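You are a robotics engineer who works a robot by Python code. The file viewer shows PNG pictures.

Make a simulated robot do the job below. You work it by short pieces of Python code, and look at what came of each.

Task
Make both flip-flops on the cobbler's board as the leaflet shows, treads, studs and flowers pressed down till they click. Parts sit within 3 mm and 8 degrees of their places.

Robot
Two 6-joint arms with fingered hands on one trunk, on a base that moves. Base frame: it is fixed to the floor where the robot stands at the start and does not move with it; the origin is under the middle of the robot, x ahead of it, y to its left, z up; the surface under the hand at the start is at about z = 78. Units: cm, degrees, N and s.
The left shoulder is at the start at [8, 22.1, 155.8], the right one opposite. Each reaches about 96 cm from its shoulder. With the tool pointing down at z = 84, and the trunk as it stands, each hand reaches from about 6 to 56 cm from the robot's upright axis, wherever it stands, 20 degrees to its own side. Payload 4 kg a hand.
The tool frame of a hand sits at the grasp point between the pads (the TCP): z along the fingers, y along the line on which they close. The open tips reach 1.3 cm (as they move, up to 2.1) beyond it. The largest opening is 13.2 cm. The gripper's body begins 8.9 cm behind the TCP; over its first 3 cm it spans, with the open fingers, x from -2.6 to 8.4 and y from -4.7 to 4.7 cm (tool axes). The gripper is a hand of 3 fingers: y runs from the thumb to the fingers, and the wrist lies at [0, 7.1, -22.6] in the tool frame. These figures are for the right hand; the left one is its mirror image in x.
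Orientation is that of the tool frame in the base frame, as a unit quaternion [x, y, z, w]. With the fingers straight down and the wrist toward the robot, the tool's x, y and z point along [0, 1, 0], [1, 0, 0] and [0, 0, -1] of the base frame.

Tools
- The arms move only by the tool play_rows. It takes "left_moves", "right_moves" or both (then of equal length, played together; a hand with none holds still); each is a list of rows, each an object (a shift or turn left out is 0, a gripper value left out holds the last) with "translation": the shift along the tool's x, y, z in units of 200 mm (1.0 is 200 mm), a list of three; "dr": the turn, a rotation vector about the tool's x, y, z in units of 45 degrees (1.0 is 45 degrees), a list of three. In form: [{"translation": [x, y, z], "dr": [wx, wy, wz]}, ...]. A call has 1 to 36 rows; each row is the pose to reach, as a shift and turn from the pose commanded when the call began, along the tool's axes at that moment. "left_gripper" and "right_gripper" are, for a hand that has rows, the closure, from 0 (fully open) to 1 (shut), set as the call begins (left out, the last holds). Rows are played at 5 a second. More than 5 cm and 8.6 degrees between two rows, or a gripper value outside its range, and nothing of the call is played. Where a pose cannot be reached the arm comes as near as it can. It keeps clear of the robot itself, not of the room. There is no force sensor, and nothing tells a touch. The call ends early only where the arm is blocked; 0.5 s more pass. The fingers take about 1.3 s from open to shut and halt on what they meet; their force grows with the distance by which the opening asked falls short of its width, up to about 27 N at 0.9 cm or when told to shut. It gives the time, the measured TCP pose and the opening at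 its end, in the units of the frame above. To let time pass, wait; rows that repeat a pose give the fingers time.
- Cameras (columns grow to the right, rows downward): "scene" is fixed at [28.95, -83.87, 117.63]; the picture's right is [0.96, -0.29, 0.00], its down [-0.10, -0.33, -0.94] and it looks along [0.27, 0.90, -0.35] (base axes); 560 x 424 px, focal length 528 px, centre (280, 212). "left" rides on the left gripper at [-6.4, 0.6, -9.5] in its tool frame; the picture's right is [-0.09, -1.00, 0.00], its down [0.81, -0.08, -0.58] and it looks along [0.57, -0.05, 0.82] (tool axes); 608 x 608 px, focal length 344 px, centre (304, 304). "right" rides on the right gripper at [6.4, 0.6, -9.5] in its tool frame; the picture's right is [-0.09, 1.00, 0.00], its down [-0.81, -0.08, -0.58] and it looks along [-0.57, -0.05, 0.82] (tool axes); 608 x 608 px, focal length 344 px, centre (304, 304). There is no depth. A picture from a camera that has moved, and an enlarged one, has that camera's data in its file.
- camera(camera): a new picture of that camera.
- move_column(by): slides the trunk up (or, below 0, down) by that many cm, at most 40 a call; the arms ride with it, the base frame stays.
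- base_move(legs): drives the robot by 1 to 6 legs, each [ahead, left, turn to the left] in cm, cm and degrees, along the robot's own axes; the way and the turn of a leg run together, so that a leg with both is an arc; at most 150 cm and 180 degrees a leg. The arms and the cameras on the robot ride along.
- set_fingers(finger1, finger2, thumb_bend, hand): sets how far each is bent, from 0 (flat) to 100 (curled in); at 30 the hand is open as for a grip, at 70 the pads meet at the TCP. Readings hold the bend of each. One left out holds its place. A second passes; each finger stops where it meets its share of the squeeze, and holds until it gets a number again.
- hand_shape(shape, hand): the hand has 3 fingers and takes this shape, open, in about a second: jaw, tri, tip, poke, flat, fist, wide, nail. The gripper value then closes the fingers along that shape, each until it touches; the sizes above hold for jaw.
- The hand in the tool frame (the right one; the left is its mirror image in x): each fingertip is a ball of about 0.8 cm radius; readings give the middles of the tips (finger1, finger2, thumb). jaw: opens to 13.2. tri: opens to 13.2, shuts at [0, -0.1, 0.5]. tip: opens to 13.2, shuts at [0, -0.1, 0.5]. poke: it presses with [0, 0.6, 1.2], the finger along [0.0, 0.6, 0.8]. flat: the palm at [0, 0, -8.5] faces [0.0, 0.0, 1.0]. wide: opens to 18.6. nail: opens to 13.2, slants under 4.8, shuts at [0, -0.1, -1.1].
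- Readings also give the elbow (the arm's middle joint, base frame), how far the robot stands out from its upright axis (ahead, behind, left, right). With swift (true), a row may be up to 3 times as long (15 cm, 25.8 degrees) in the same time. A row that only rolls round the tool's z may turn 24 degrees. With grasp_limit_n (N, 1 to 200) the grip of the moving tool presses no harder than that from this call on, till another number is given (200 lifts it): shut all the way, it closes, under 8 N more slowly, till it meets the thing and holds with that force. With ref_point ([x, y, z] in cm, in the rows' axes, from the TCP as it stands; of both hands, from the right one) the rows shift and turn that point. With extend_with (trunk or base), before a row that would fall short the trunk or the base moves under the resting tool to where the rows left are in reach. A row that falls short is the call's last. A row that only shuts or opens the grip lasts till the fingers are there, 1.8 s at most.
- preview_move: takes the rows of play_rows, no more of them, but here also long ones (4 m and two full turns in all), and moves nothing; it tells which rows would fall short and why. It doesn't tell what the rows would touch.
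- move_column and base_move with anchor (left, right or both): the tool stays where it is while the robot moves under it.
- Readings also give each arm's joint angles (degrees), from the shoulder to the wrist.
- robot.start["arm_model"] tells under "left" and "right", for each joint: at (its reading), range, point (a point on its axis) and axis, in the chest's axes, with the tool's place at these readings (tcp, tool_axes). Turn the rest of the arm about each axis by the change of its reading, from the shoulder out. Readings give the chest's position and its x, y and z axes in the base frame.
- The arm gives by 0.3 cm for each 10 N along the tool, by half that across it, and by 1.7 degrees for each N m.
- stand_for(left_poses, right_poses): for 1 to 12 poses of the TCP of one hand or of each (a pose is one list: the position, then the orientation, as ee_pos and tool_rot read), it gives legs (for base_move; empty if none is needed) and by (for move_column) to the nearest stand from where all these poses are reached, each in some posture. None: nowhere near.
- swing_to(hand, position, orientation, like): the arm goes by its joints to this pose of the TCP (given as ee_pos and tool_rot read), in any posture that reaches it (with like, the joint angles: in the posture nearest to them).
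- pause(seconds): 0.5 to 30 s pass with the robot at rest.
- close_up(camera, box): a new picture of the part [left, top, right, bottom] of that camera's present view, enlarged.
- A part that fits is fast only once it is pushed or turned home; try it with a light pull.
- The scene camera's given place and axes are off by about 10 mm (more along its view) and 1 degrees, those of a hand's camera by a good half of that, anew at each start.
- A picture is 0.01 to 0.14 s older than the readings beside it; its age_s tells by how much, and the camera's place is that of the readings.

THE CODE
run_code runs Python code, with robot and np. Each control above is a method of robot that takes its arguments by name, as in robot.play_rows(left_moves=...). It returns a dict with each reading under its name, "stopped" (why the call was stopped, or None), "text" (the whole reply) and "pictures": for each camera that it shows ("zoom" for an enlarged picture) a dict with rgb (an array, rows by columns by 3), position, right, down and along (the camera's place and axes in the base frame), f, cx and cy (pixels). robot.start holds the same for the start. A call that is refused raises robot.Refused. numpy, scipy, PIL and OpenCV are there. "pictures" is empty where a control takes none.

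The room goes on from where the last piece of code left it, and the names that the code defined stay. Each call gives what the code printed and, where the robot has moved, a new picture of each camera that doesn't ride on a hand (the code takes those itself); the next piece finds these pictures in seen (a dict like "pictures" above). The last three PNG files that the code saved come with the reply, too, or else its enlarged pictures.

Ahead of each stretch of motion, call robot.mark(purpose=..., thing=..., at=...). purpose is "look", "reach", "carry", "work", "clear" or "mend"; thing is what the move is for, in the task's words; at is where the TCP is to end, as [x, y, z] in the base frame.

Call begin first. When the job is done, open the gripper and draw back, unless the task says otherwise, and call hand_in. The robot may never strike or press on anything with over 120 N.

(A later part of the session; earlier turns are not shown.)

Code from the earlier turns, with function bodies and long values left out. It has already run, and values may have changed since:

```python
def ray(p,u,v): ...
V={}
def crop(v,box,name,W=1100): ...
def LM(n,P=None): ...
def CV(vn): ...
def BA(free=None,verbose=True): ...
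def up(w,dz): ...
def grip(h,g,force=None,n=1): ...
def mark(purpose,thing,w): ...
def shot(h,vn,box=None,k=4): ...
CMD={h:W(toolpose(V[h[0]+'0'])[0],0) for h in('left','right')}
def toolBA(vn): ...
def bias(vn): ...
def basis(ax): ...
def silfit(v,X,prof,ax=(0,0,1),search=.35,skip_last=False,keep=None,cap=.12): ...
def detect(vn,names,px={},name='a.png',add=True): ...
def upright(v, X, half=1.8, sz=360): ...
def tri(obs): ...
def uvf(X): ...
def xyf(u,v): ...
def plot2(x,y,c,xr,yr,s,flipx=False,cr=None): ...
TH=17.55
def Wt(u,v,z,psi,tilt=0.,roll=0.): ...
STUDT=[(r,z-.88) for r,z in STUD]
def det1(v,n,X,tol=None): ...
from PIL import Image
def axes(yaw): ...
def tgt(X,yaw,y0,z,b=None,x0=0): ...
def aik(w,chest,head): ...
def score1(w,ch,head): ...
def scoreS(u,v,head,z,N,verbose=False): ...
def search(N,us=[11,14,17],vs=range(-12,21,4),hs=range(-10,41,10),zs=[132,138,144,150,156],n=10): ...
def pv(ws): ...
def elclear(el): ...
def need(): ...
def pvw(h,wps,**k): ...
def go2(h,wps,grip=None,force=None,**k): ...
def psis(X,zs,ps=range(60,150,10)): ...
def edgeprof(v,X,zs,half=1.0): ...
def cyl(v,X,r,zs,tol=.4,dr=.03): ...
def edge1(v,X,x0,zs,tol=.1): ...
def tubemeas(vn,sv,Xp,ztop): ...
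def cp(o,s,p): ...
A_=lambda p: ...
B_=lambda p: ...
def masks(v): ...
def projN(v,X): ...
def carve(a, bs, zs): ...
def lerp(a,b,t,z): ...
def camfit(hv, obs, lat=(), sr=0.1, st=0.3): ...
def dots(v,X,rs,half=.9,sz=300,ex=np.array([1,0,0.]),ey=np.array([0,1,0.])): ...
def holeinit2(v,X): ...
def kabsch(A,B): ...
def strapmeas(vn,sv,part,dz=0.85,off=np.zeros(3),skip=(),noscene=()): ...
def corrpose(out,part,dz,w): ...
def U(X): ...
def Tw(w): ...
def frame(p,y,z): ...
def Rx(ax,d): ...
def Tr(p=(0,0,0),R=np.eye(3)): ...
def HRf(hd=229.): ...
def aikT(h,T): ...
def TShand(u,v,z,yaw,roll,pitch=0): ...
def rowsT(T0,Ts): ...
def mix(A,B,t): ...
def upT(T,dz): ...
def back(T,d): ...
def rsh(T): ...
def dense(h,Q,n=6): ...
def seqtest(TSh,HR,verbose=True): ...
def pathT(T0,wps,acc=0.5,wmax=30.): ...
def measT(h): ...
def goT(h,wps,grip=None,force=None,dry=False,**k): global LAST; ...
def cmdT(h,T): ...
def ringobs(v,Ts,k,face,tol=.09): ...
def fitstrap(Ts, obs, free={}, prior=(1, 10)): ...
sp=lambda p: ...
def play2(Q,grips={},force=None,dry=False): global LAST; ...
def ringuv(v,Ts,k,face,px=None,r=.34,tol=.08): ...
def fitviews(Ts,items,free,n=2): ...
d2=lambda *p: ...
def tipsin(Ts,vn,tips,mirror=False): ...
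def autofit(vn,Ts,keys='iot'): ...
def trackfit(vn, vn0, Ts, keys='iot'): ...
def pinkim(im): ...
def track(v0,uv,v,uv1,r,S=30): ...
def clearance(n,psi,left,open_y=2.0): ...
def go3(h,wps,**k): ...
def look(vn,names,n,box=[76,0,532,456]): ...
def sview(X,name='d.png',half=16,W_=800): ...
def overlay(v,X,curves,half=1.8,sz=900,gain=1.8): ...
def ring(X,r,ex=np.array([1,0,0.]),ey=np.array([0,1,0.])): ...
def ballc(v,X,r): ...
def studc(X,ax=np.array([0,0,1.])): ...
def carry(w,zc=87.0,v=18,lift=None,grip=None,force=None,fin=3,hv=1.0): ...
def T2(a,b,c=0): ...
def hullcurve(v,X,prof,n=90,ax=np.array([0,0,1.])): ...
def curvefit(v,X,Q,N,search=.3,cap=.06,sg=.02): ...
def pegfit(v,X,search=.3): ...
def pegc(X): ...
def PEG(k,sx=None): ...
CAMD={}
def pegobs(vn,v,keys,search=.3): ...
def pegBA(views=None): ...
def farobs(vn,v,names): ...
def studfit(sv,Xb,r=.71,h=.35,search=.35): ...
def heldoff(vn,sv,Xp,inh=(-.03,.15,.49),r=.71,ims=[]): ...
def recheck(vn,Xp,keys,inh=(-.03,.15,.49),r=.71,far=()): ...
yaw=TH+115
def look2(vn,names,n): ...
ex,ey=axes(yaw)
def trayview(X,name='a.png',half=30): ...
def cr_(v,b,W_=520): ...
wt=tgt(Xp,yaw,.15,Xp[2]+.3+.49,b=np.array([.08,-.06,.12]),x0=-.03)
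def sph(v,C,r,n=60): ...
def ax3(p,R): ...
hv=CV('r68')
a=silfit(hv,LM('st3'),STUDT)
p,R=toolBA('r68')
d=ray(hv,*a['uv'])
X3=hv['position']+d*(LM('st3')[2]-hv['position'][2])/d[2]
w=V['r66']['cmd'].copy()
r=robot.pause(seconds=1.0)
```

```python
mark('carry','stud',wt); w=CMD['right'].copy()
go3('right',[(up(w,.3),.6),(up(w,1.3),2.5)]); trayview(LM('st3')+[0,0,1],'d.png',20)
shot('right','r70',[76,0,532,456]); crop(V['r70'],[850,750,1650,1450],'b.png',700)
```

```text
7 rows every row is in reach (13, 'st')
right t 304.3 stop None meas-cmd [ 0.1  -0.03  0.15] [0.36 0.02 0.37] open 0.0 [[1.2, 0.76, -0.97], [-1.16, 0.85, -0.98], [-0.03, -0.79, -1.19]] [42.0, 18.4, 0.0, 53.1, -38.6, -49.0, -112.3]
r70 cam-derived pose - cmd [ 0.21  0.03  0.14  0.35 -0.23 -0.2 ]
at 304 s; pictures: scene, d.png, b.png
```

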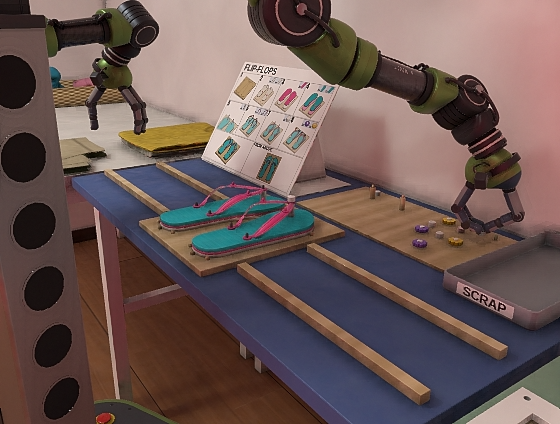

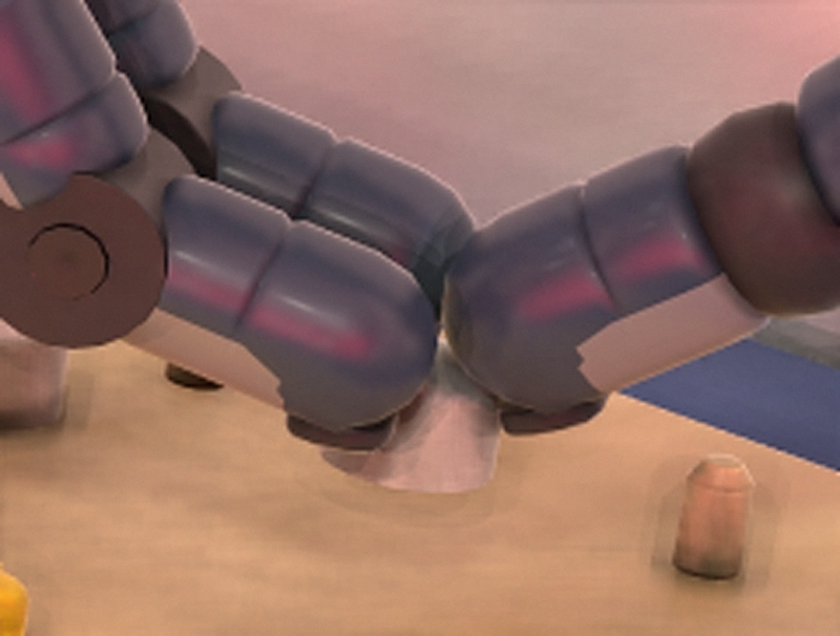

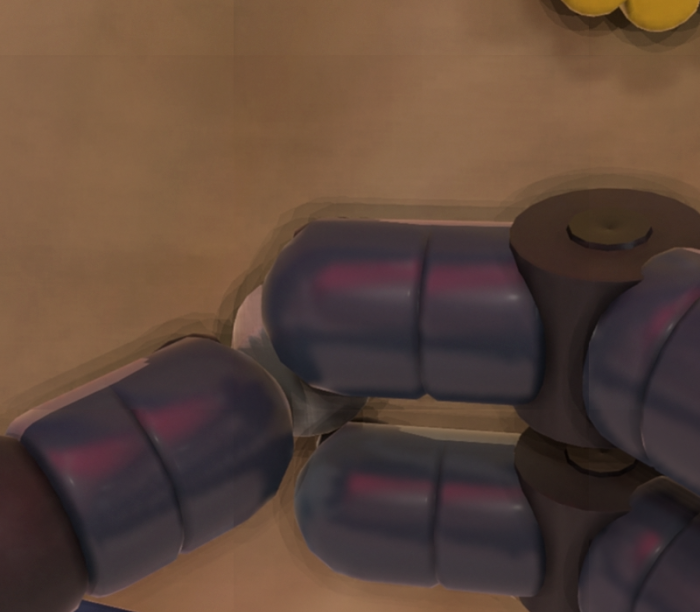

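```python
detect('r70',['fy1','st2']); BA(free=['e_r70'],verbose=False); p,R=toolBA('r70'); print(p,bias('r70').round(2))
def inhand(vn,sv,inh,r=.71,h=.88):
    p,R=toolBA(vn); p=p+CAMD.get(vn,0); Xb=p+R@np.array(inh); hv=CV(vn); Xh=Xb-CAMD.get(vn,0)
    a=overlay(hv,Xh,[(ring(Xh,r),(0,255,0)),(ring(Xh+[0,0,h-.09],r),(255,255,0))],1.5*r/.71,600,2.2)
    b=overlay(sv,Xb,[(ring(Xb,r),(0,255,0)),(ring(Xb+[0,0,h-.09],r),(255,255,0))],1.5*r/.71,600,2.0)
    Image.fromarray(np.hstack([a,b])).save('a.png')
sB=sview(p,half=16); uv,q,Xs=studfit(sB,p+R@[0,.15,.36]); print(q,R.T@(Xs-p))
inhand('r70',sB,(0,.15,.36))
```

```text
fy1 [-0.03 -0.   -0.02] q 0.684; st2 [-0.02  0.02 -0.01] q 0.462; 
[ 89.089 -10.596  80.262] [ 0.24  0.06  0.09  0.45 -0.22 -0.17]
0.8674153304538449 [-0.042  0.54   0.124]
at 304 s; pictures: d.png, a.png
```

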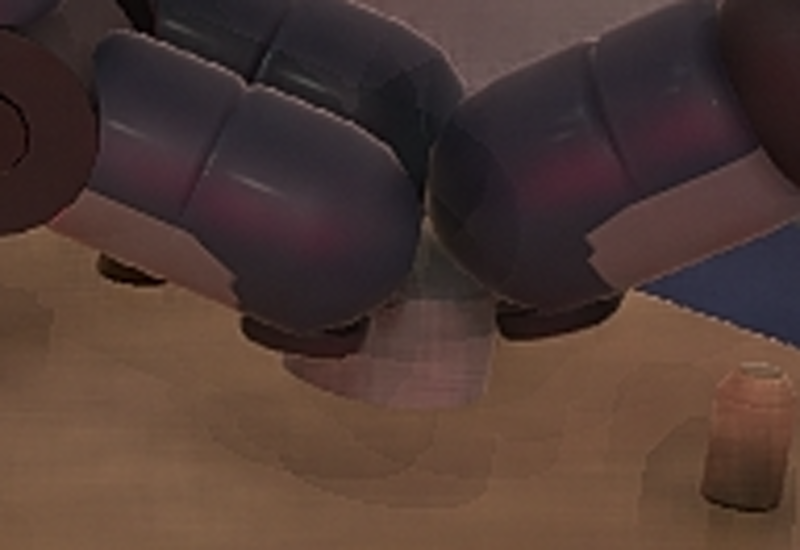

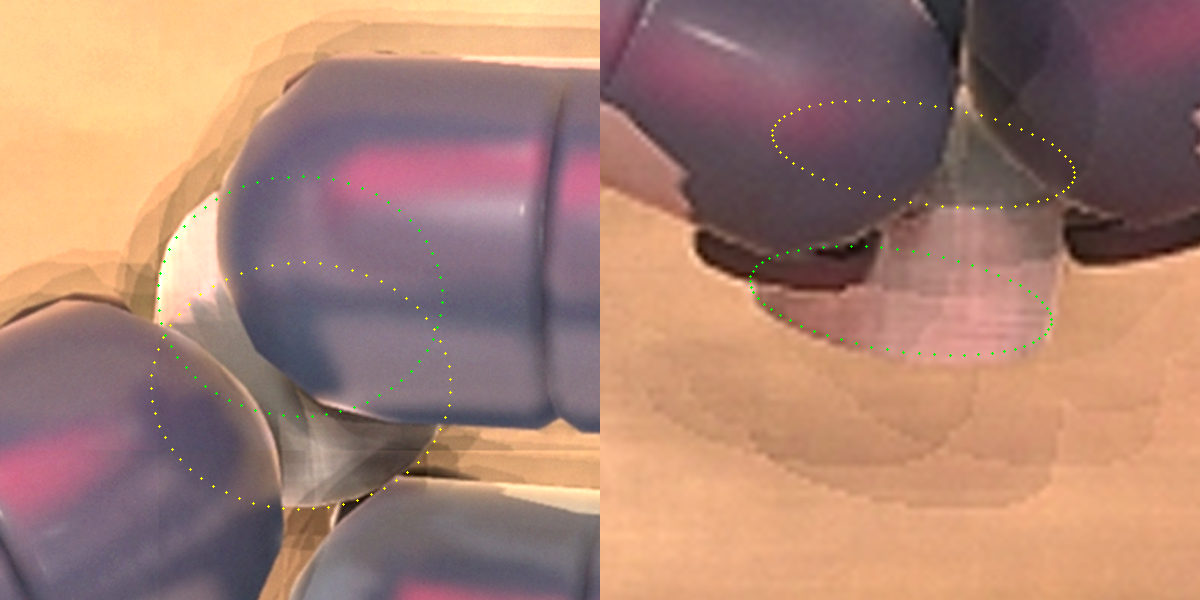

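```python
inh=(0,.15,.38); Xp=LM('WL_t^'); BB=np.array([.08,-.06,.12]); wt=tgt(Xp,yaw,inh[1],Xp[2]+.3+inh[2],b=BB,x0=inh[0]); mark('carry','stud',up(wt,-.9))
carry(wt,zc=87.5,v=18)
off,b=recheck('r71',Xp,['Li','Lo','Ri'],inh); crop(V['r71'],[0,0,2432,2432],'b.png',800)
```

```text
20 rows every row is in reach (15, 'q6')
right t 309.1 stop None meas-cmd [-0.07 -0.02 -0.02] [ 0.3  -0.13  0.37] open 0.0 [[1.2, 0.76, -0.97], [-1.16, 0.85, -0.98], [-0.03, -0.79, -1.19]] [-20.6, -14.0, 0.0, 99.2, -37.6, -98.8, -71.0]
r71 cam-derived pose - cmd [ 0.1  -0.03  0.16  0.27 -0.16 -0.13]
Li q 0.99 [0.08 0.01 0.01]; Lo q 0.95 [0.12 0.05 0.03]; Ri q 0.91 [ 0.08 -0.    0.02]; SX [ 0.02 -0.06 -0.02  0.3   0.06 -0.02 -0.02 -0.47] bad []

bias [ 0.02 -0.05  0.11] | hand est - pin [-0.07  0.01  0.29] | scene q 0.97 combined - pin [-0.08  0.03  0.19] in tool [0.   0.17 0.48]
at 309 s; pictures: scene, d.png, a.png, b.png
```

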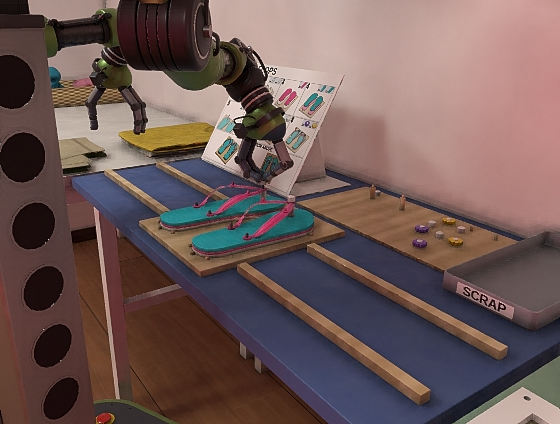

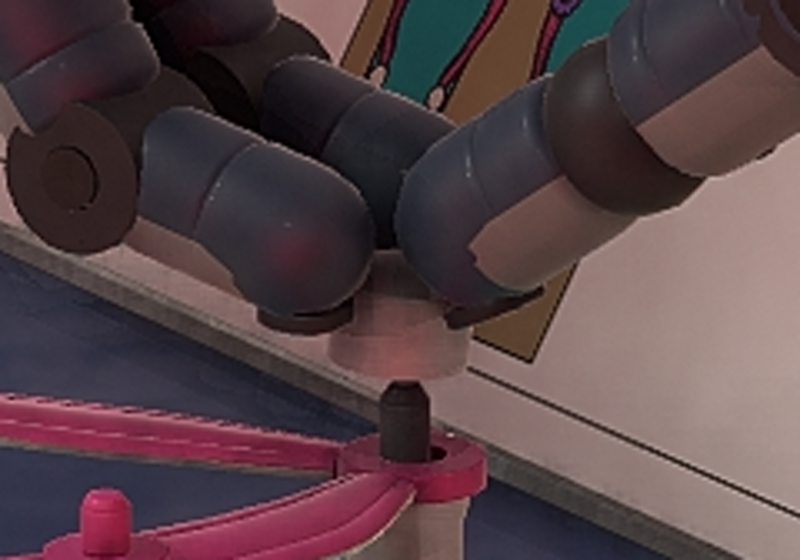

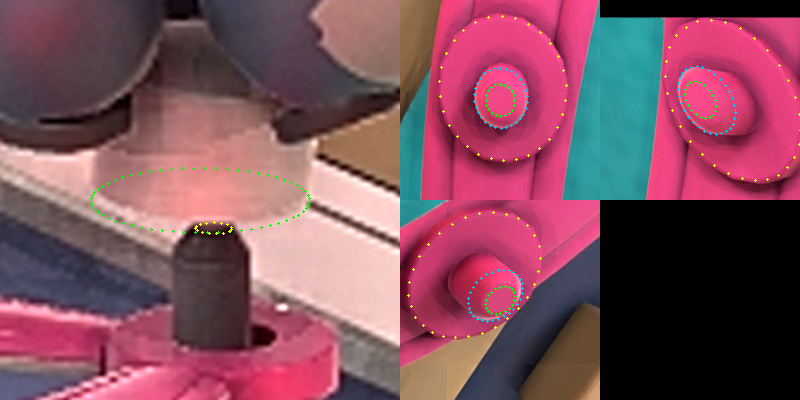

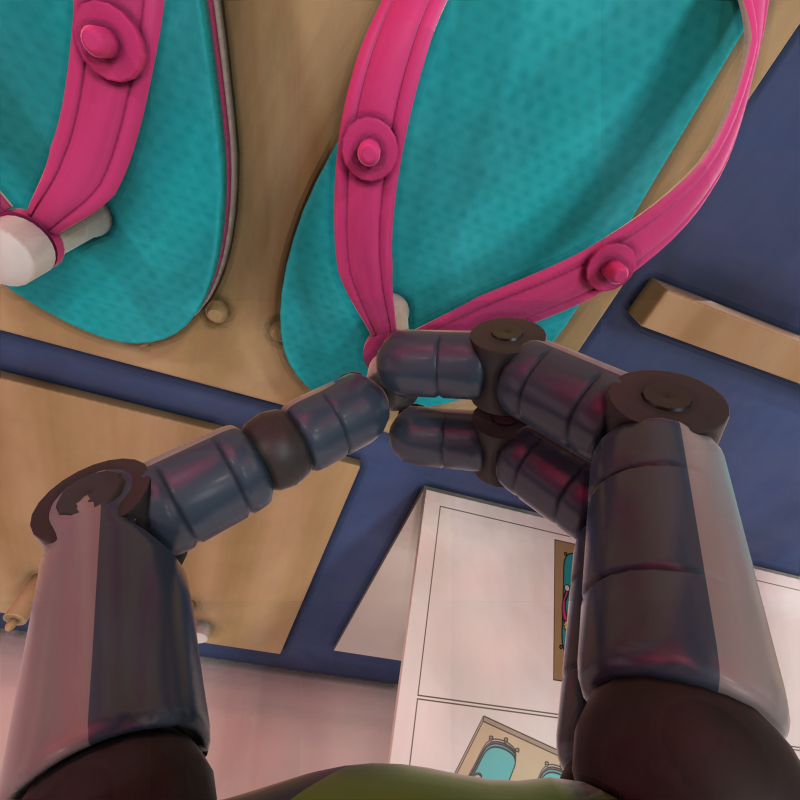

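```python
def gap(Xp,z0,name='a.png',prev=None):
    s=sview(Xp,half=20); Xb=Xp+[0,0,z0]
    im=overlay(s,Xp+[0,0,-.5],[(ring(Xp+[0,0,z],.71)[::2],c) for z,c in((-.47,(0,255,255)),(-.57,(0,255,0)),(-.67,(255,255,0)))],1.1,520,2.0)
    return s,im
w=CMD['right'].copy(); w[:3]+=[.05,-.01,0]
go3('right',[(up(w,-.1),1),(up(w,-.62),1)]); G=[gap(Xp,-.43)]; Image.fromarray(G[0][1]).save('a.png')
```

```text
6 rows every row is in reach (16, 'q6')
right t 310.7 stop None meas-cmd [ 0.03 -0.14  0.15] [ 0.26 -0.02  0.37] open 0.0 [[1.2, 0.76, -0.97], [-1.16, 0.85, -0.98], [-0.03, -0.79, -1.19]] [-20.4, -13.9, 0.0, 98.1, -37.5, -97.9, -70.6]
at 311 s; pictures: scene, d.png, a.png
```

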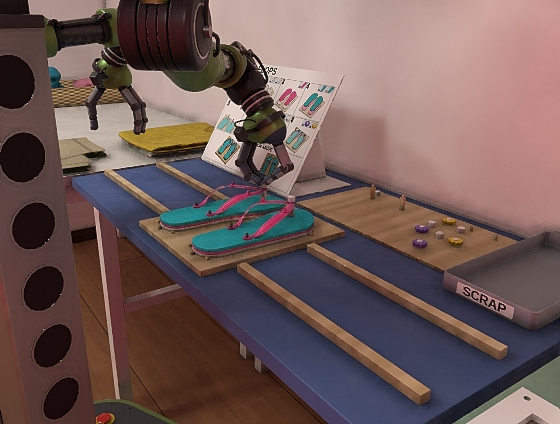

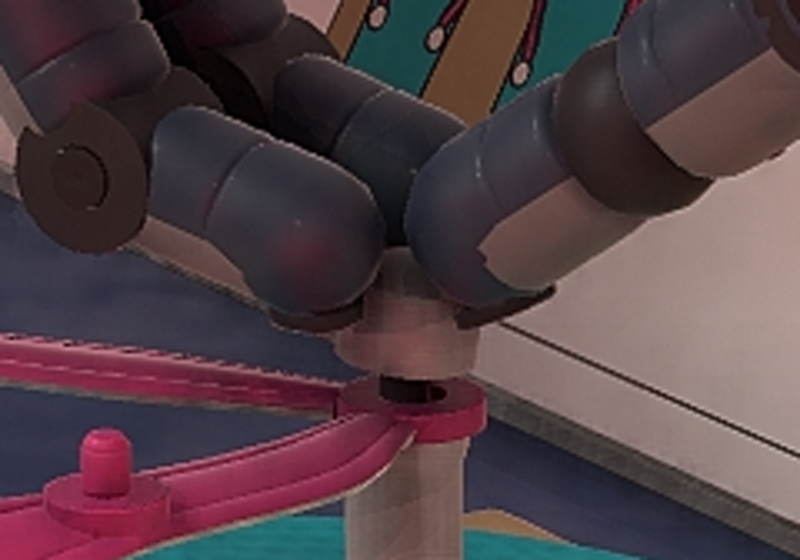

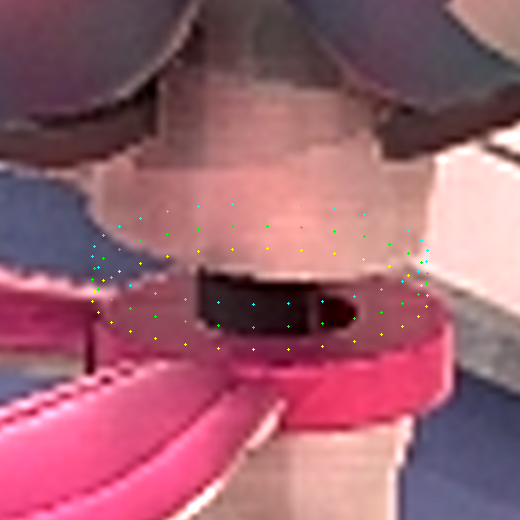

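```python
mark('work','stud',up(CMD['right'],-1.0)); go3('right',[(up(CMD['right'],-.3),1)]); G.append(gap(Xp,-.55)); Image.fromarray(np.hstack([g[1] for g in G])).save('a.png')
```

```text
4 rows every row is in reach (17, 'q6')
right t 311.6 stop None meas-cmd [-0.   -0.12  0.28] [ 0.3  -0.13  0.37] open 0.0 [[1.2, 0.76, -0.97], [-1.16, 0.85, -0.98], [-0.03, -0.79, -1.19]] [-20.5, -13.8, 0.0, 97.6, -37.5, -97.7, -70.4]
at 312 s; pictures: scene, d.png, a.png
```

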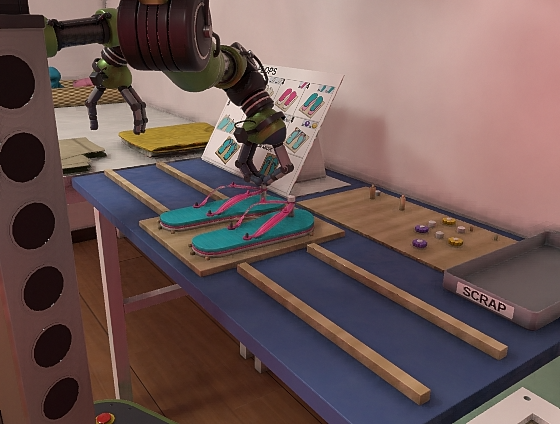

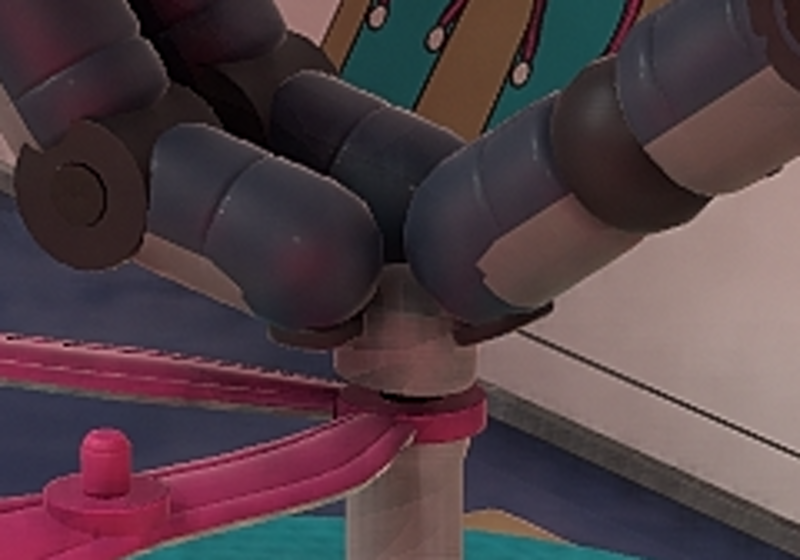

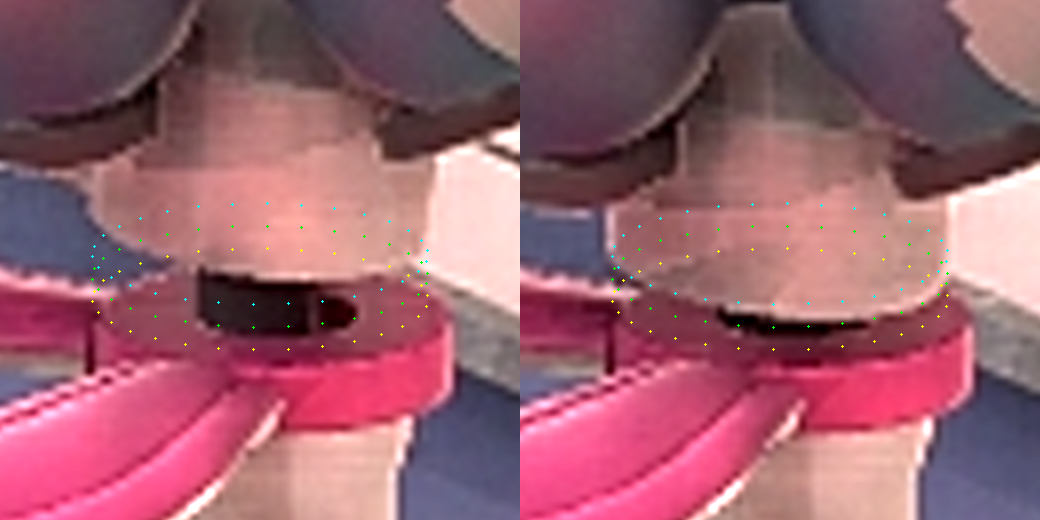

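```python
g1=gap(LM('WR_t^'),-.57)
def plain(s,X): return overlay(s,X+[0,0,-.6],[],1.0,700,2.0)
Image.fromarray(np.hstack([G[1][1],g1[1]])).save('a.png')
Image.fromarray(np.hstack([plain(G[1][0],Xp),plain(g1[0],LM('WR_t^'))])).save('b.png'); print(LM('WR_t^'),Xp)
```

```text
[57.91   5.214 84.582] [55.012 14.39  84.586]
at 312 s; pictures: d.png, a.png, b.png
```

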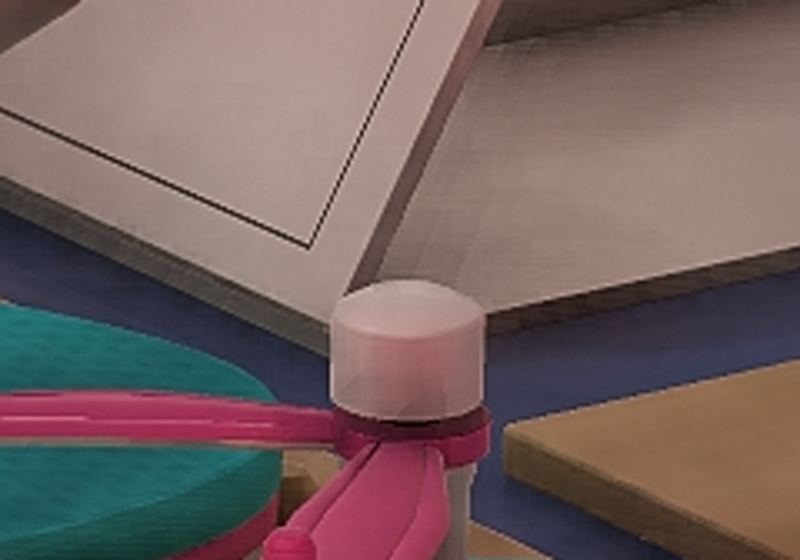

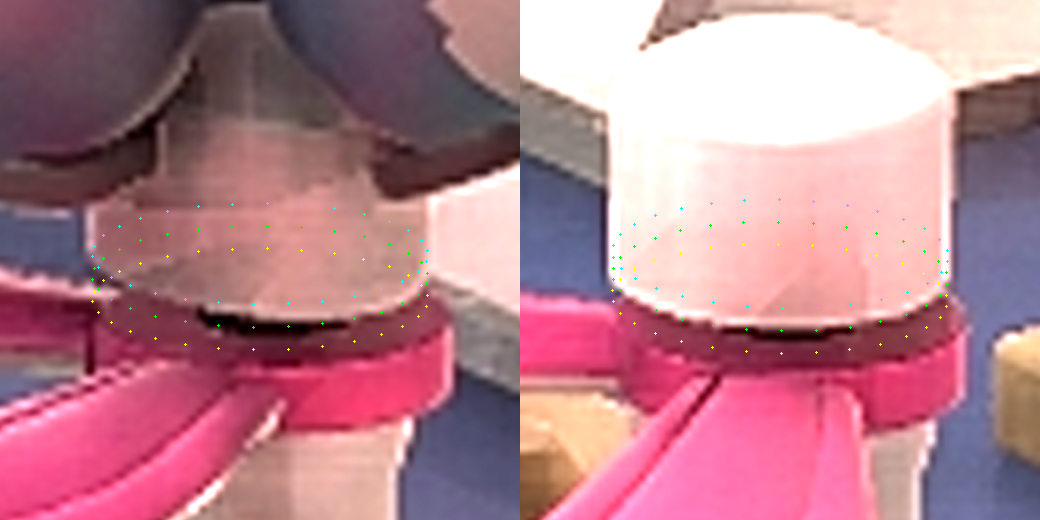

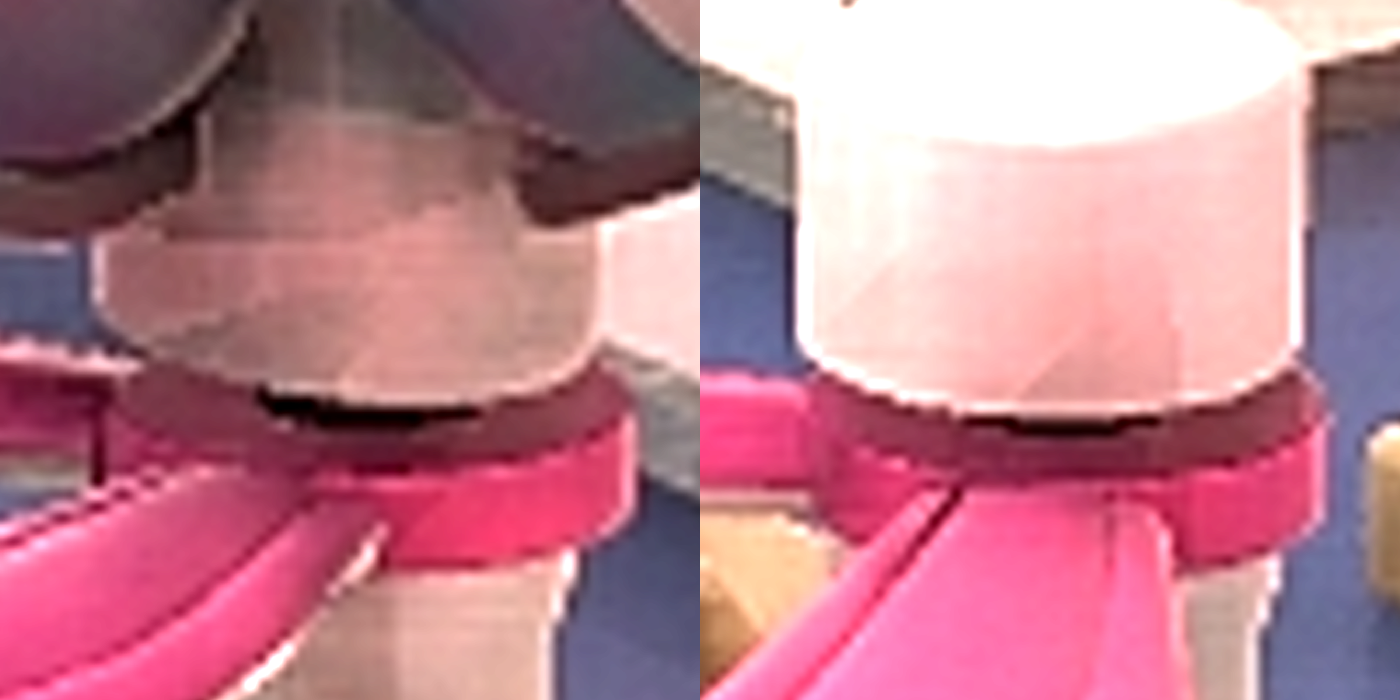

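```python
for dz in (-.3,-.4):
    go3('right',[(up(CMD['right'],dz),1)]); G.append(gap(Xp,-.55))
Image.fromarray(np.hstack([g[1] for g in G[1:]])).save('a.png')
```

```text
4 rows every row is in reach (17, 'q6')
right t 312.6 stop None meas-cmd [-0.06 -0.2   0.11] [ 0.26 -0.02  0.27] open 0.0 [[1.13, 0.52, -1.21], [-1.2, 0.36, -1.2], [-0.05, -0.68, -1.19]] [-20.3, -13.7, 0.0, 97.1, -37.5, -97.3, -70.2]
5 rows every row is in reach (18, 'q6')
right t 313.9 stop None meas-cmd [-0.07 -0.2   0.46] [ 0.3  -0.13  0.37] open 0.0 [[1.13, 0.52, -1.21], [-1.2, 0.36, -1.2], [-0.05, -0.68, -1.19]] [-20.3, -13.7, 0.0, 96.9, -37.5, -97.1, -70.0]
at 314 s; pictures: scene, d.png, a.png
```

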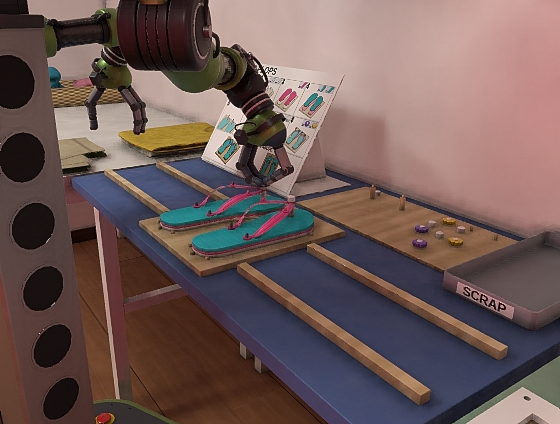

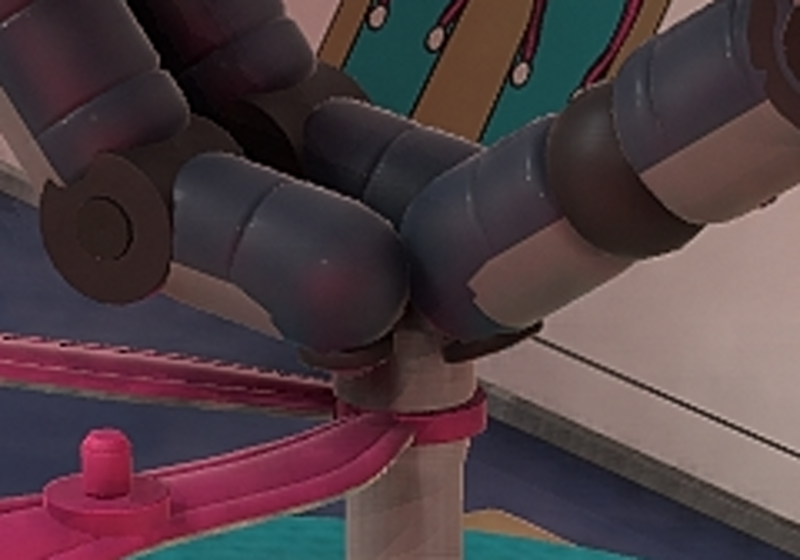

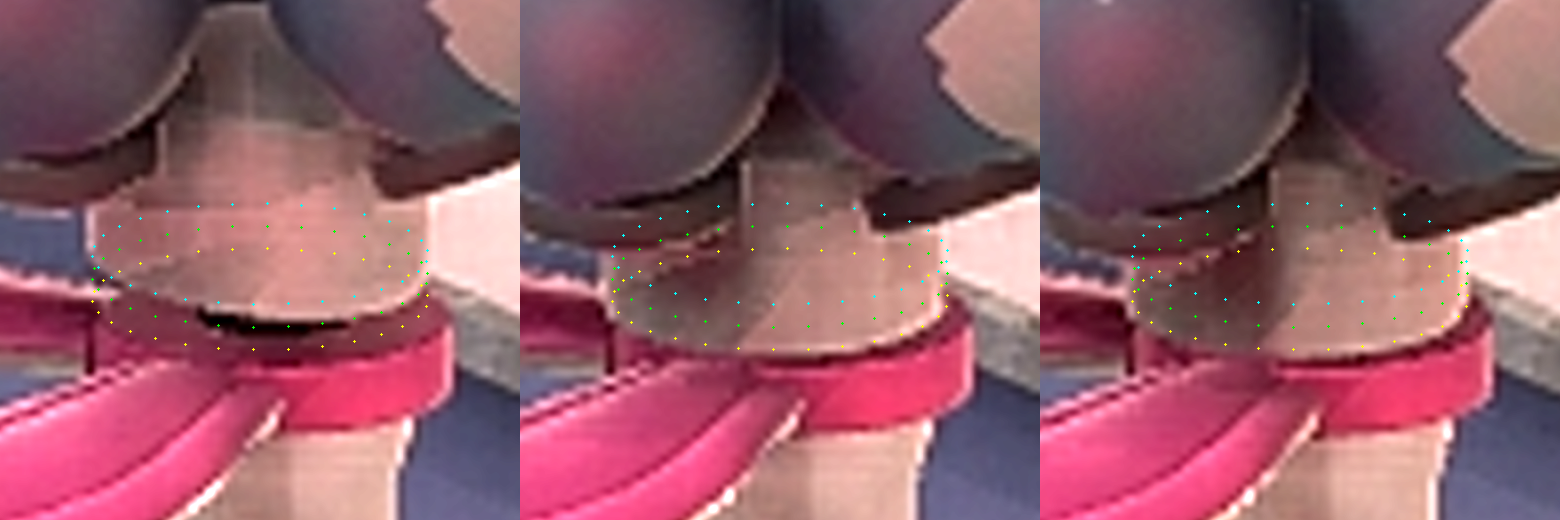

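```python
w=CMD['right'].copy(); mark('clear','stud',up(w,2.0))
go3('right',[(up(w,.33),1.5)]); grip('right',.86,7)
go3('right',[(up(w,2.0),5)])
G.append(gap(Xp,-.55)); Image.fromarray(np.hstack([g[1] for g in G[2:]])).save('a.png')
```

```text
4 rows every row is in reach (18, 'q6')
right t 314.8 stop None meas-cmd [-0.07 -0.2   0.14] [ 0.26 -0.02  0.37] open 0.0 [[1.13, 0.52, -1.21], [-1.2, 0.36, -1.2], [-0.05, -0.68, -1.19]] [-20.4, -13.6, 0.0, 96.9, -37.5, -97.3, -70.1]
right t 316.3 stop None meas [ 55.11  14.32  83.87 132.96  -0.19  -0.17] -cmd [ 0.03 -0.01  0.01  0.41 -0.19 -0.17] open 1.91 tips [[1.21, 1.88, -1.02], [-1.17, 1.77, -1.01], [0.01, -1.92, -1.19]] q [-20.4, -13.5, 0.0, 96.4, -37.4, -97.0, -69.9] chest z 151.7
5 rows every row is in reach (15, 'q6')
right t 317.6 stop None meas-cmd [ 0.12 -0.06  0.08] [ 0.26 -0.02  0.37] open 1.81 [[1.14, 1.64, -1.01], [-1.17, 1.77, -1.01], [0.01, -1.92, -1.19]] [-20.3, -14.0, 0.0, 99.9, -37.7, -99.2, -71.7]
at 318 s; pictures: scene, d.png, a.png
```

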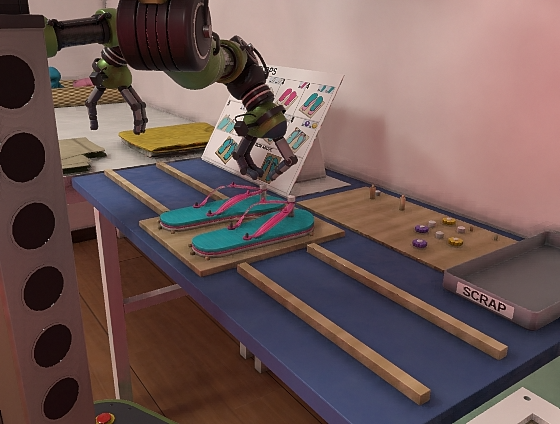

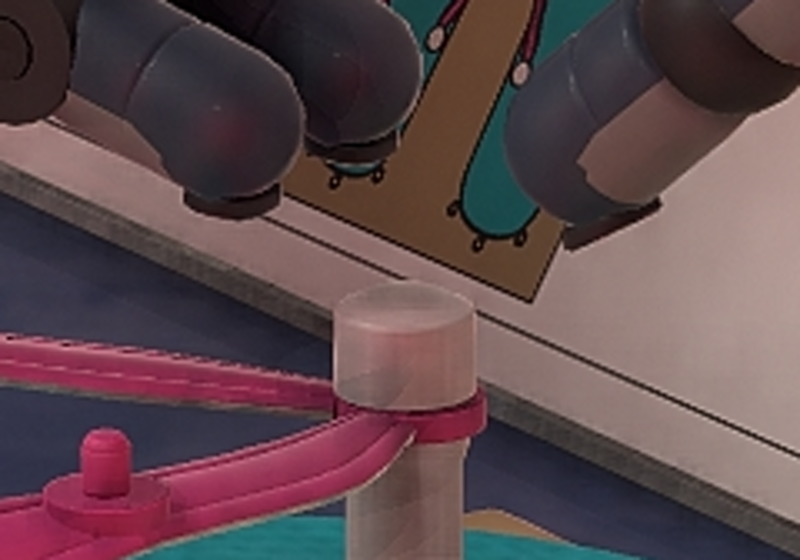

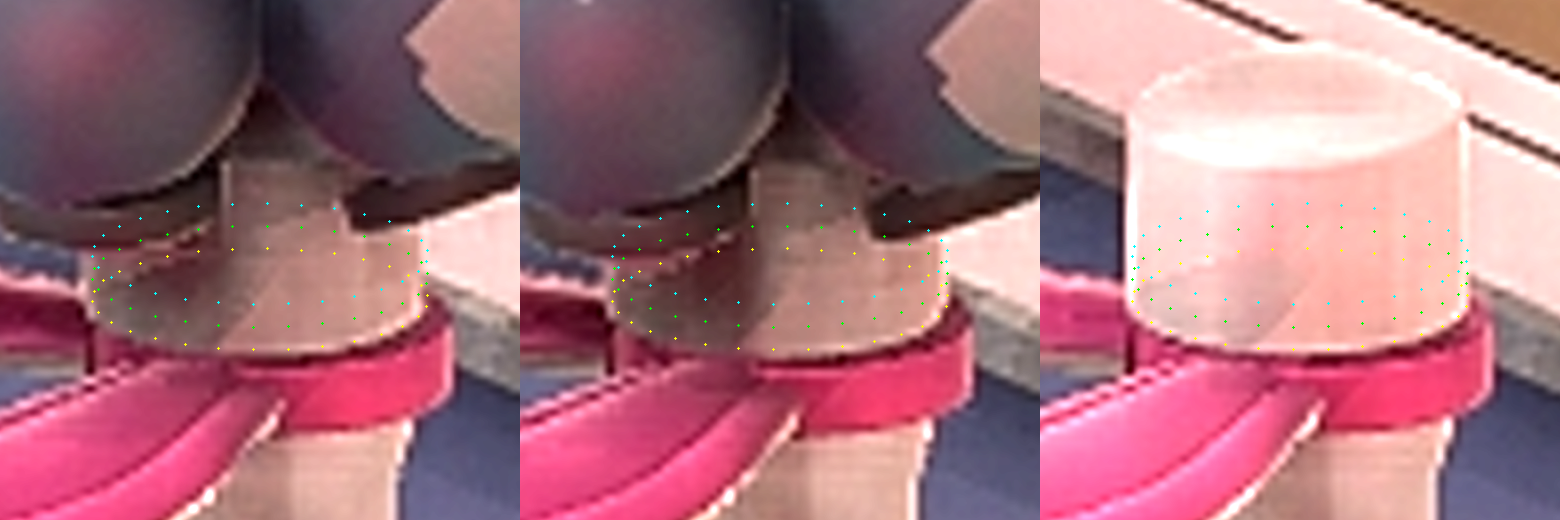

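```python
Xr=LM('WR_t^'); w=tgt(Xr,yaw,-.45,85.2,b=BB); mark('mend','stud',up(w,-1.1)); w0=CMD['right'].copy()
go3('right',[(lerp(w0,w,.3,86.2),8),(lerp(w0,w,.85,86.0),8),(w,3)],grip=1.0,force=7)
s=sview(Xr+[0,0,.5],half=20); shot('right','r72'); hv=CV('r72'); pegobs('r72',hv,['Ri','Ro','Li']); pegBA()
p,R=toolBA('r72'); p=p+CAMD['r72']; print('pin in tool',(R.T@(Xr-p)).round(2))
```

```text
11 rows every row is in reach (13, 'el')
right t 320.2 stop None meas-cmd [ 0.02 -0.08  0.08] [ 0.26 -0.02  0.41] open 0.01 [[1.17, 0.47, -1.2], [-1.18, 0.24, -1.15], [-0.03, -0.5, -1.29]] [-4.6, -22.6, 0.0, 105.7, -39.8, -87.2, -82.2]
r72 cam-derived pose - cmd [ 0.16 -0.15  0.2   0.35 -0.11 -0.11]
Ri q 0.95 [ 0.07 -0.06 -0.02]; Ro q 0.93 [ 0.07 -0.08  0.03]; Li q 0.93 [ 0.05 -0.03 -0.03]; SX [ 0.02 -0.07 -0.01  0.31  0.06 -0.02 -0.01 -0.48] bad []
pin in tool [ 0.   -0.43  0.67]
at 331 s; pictures: scene, d.png
```

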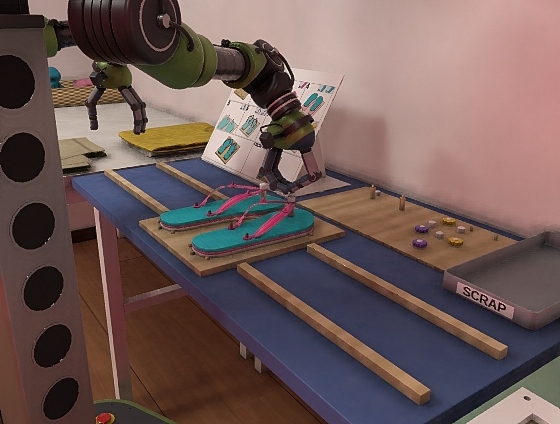

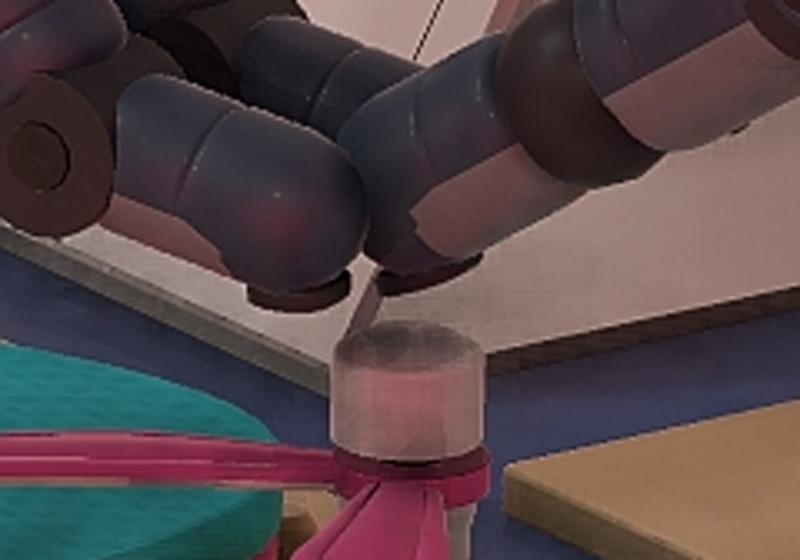

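```python
w=CMD['right'].copy(); go3('right',[(up(w,-.45),2),(up(w,-1.15),1.2)]); g2=gap(Xr,-.55); Image.fromarray(np.hstack([g1[1],g2[1]])).save('a.png')
```

```text
7 rows every row is in reach (13, 'el')
right t 334.7 stop None meas-cmd [ 0.15 -0.25  0.51] [ 0.3  -0.13  0.41] open 0.01 [[1.17, 0.47, -1.2], [-1.18, 0.24, -1.15], [-0.01, -0.44, -1.46]] [-4.4, -22.3, 0.0, 104.0, -40.0, -85.9, -81.4]
at 335 s; pictures: scene, d.png, a.png
```

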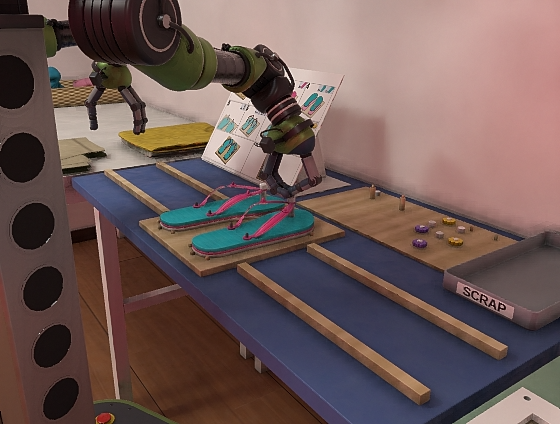

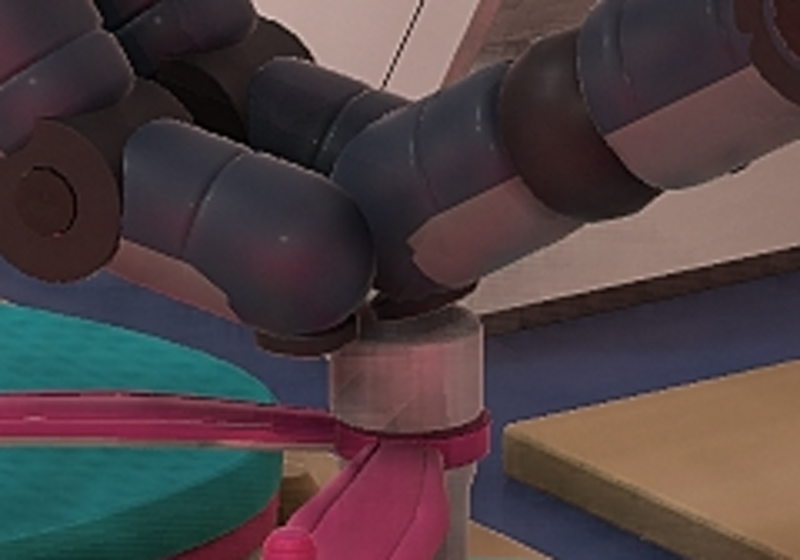

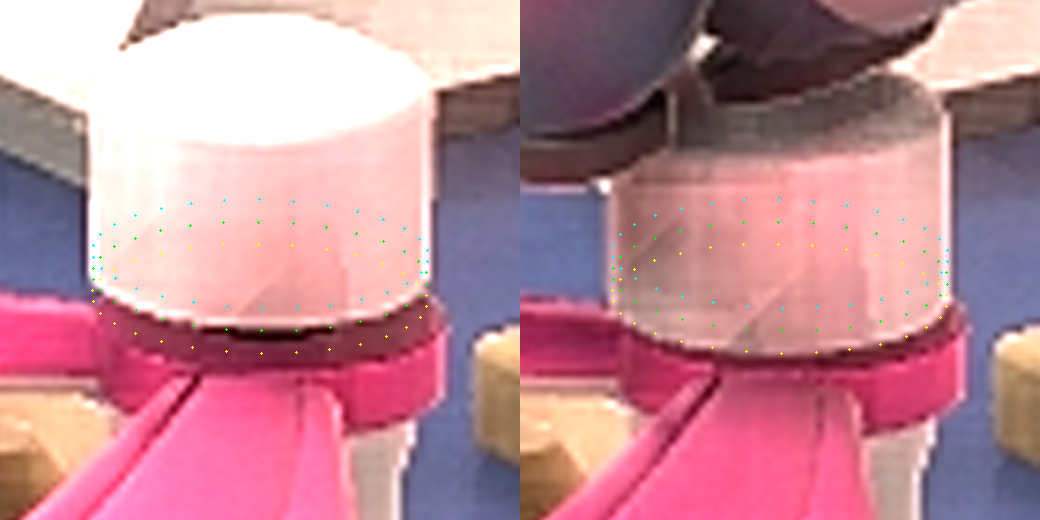

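```python
mark('clear','stud',up(CMD['right'],1.8)); go3('right',[(up(CMD['right'],1.8),4)]); g3=gap(Xr,-.55); Image.fromarray(np.hstack([g1[1],g2[1],g3[1]])).save('a.png')
```

```text
5 rows every row is in reach (13, 'el')
right t 336.0 stop None meas-cmd [ 0.14 -0.19  0.01] [ 0.26 -0.02  0.41] open 0.01 [[1.19, 0.25, -1.16], [-1.18, 0.24, -1.15], [-0.03, -0.54, -1.25]] [-4.5, -22.9, 0.0, 106.7, -39.8, -87.8, -82.7]
at 337 s; pictures: scene, d.png, a.png
```

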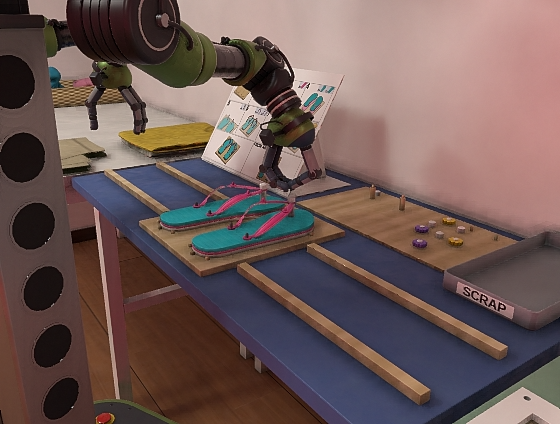

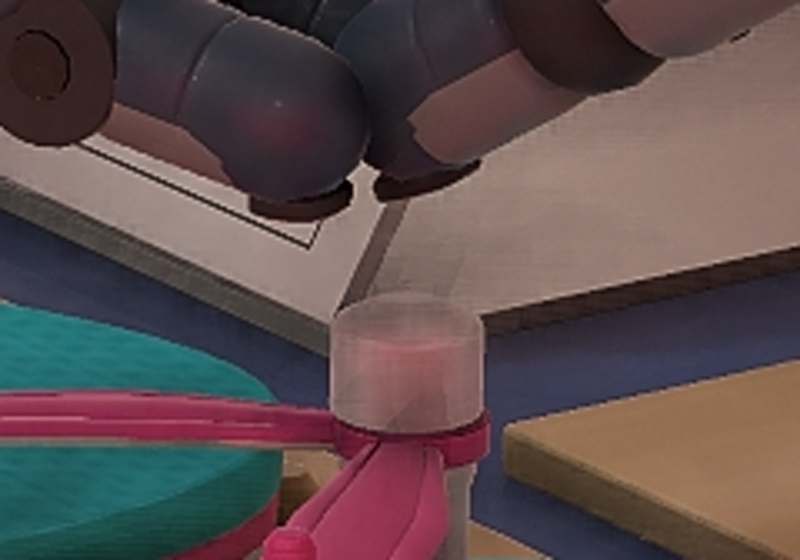

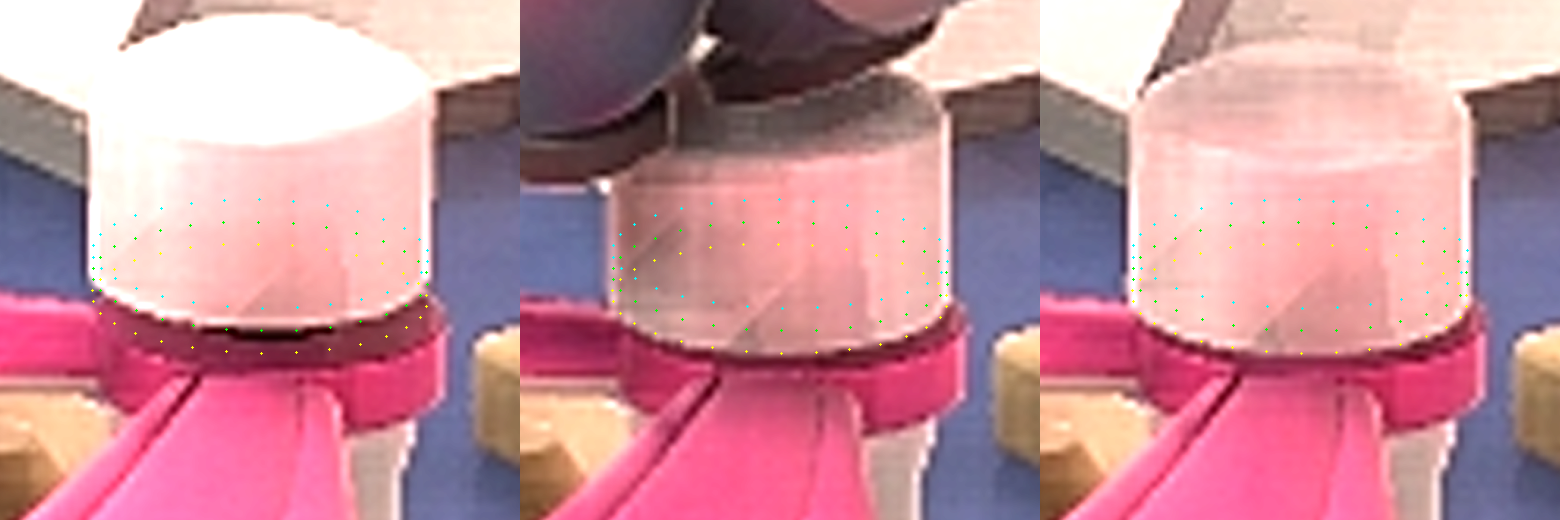

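```python
def reach(n,psi,y0,zh=80.3,cl=.84,zc=87.0,lift=0,b=None,x0=0):
    w=tgt(LM(n),TH+psi,y0,zh,b=b,x0=x0); mark('reach','stud' if n[0]=='s' else 'flower',up(w,-1.3)); w0=CMD['right'].copy()
    wps=[(up(w0,lift),6)] if lift else []
    go3('right',wps+[(lerp(w0,w,.2,max(zc,w0[2]+lift)),16),(lerp(w0,w,.55,zc),18),(lerp(w0,w,.88,84.0),16),(up(w,1.3),9),(w,4)],grip=cl,force=7,wmax=40)
reach('st5',108,.15)
shot('right','r73',[76,0,532,456]); crop(V['r73'],[300,0,2100,1800],'b.png',800); trayview(LM('st5'),'d.png',30)
```

```text
14 rows every row is in reach (12, 'el')
right t 340.7 stop None meas-cmd [ 0.11 -0.14  0.02] [ 0.03 -0.11 -0.02] open 2.09 [[1.16, 1.89, -1.06], [-1.19, 1.89, -1.09], [-0.02, -1.9, -1.21]] [29.7, 13.3, 0.0, 60.3, -41.8, -62.8, -96.5]
r73 cam-derived pose - cmd [ 0.26 -0.19  0.13 -0.04 -0.14  0.04]
at 341 s; pictures: scene, b.png, d.png
```

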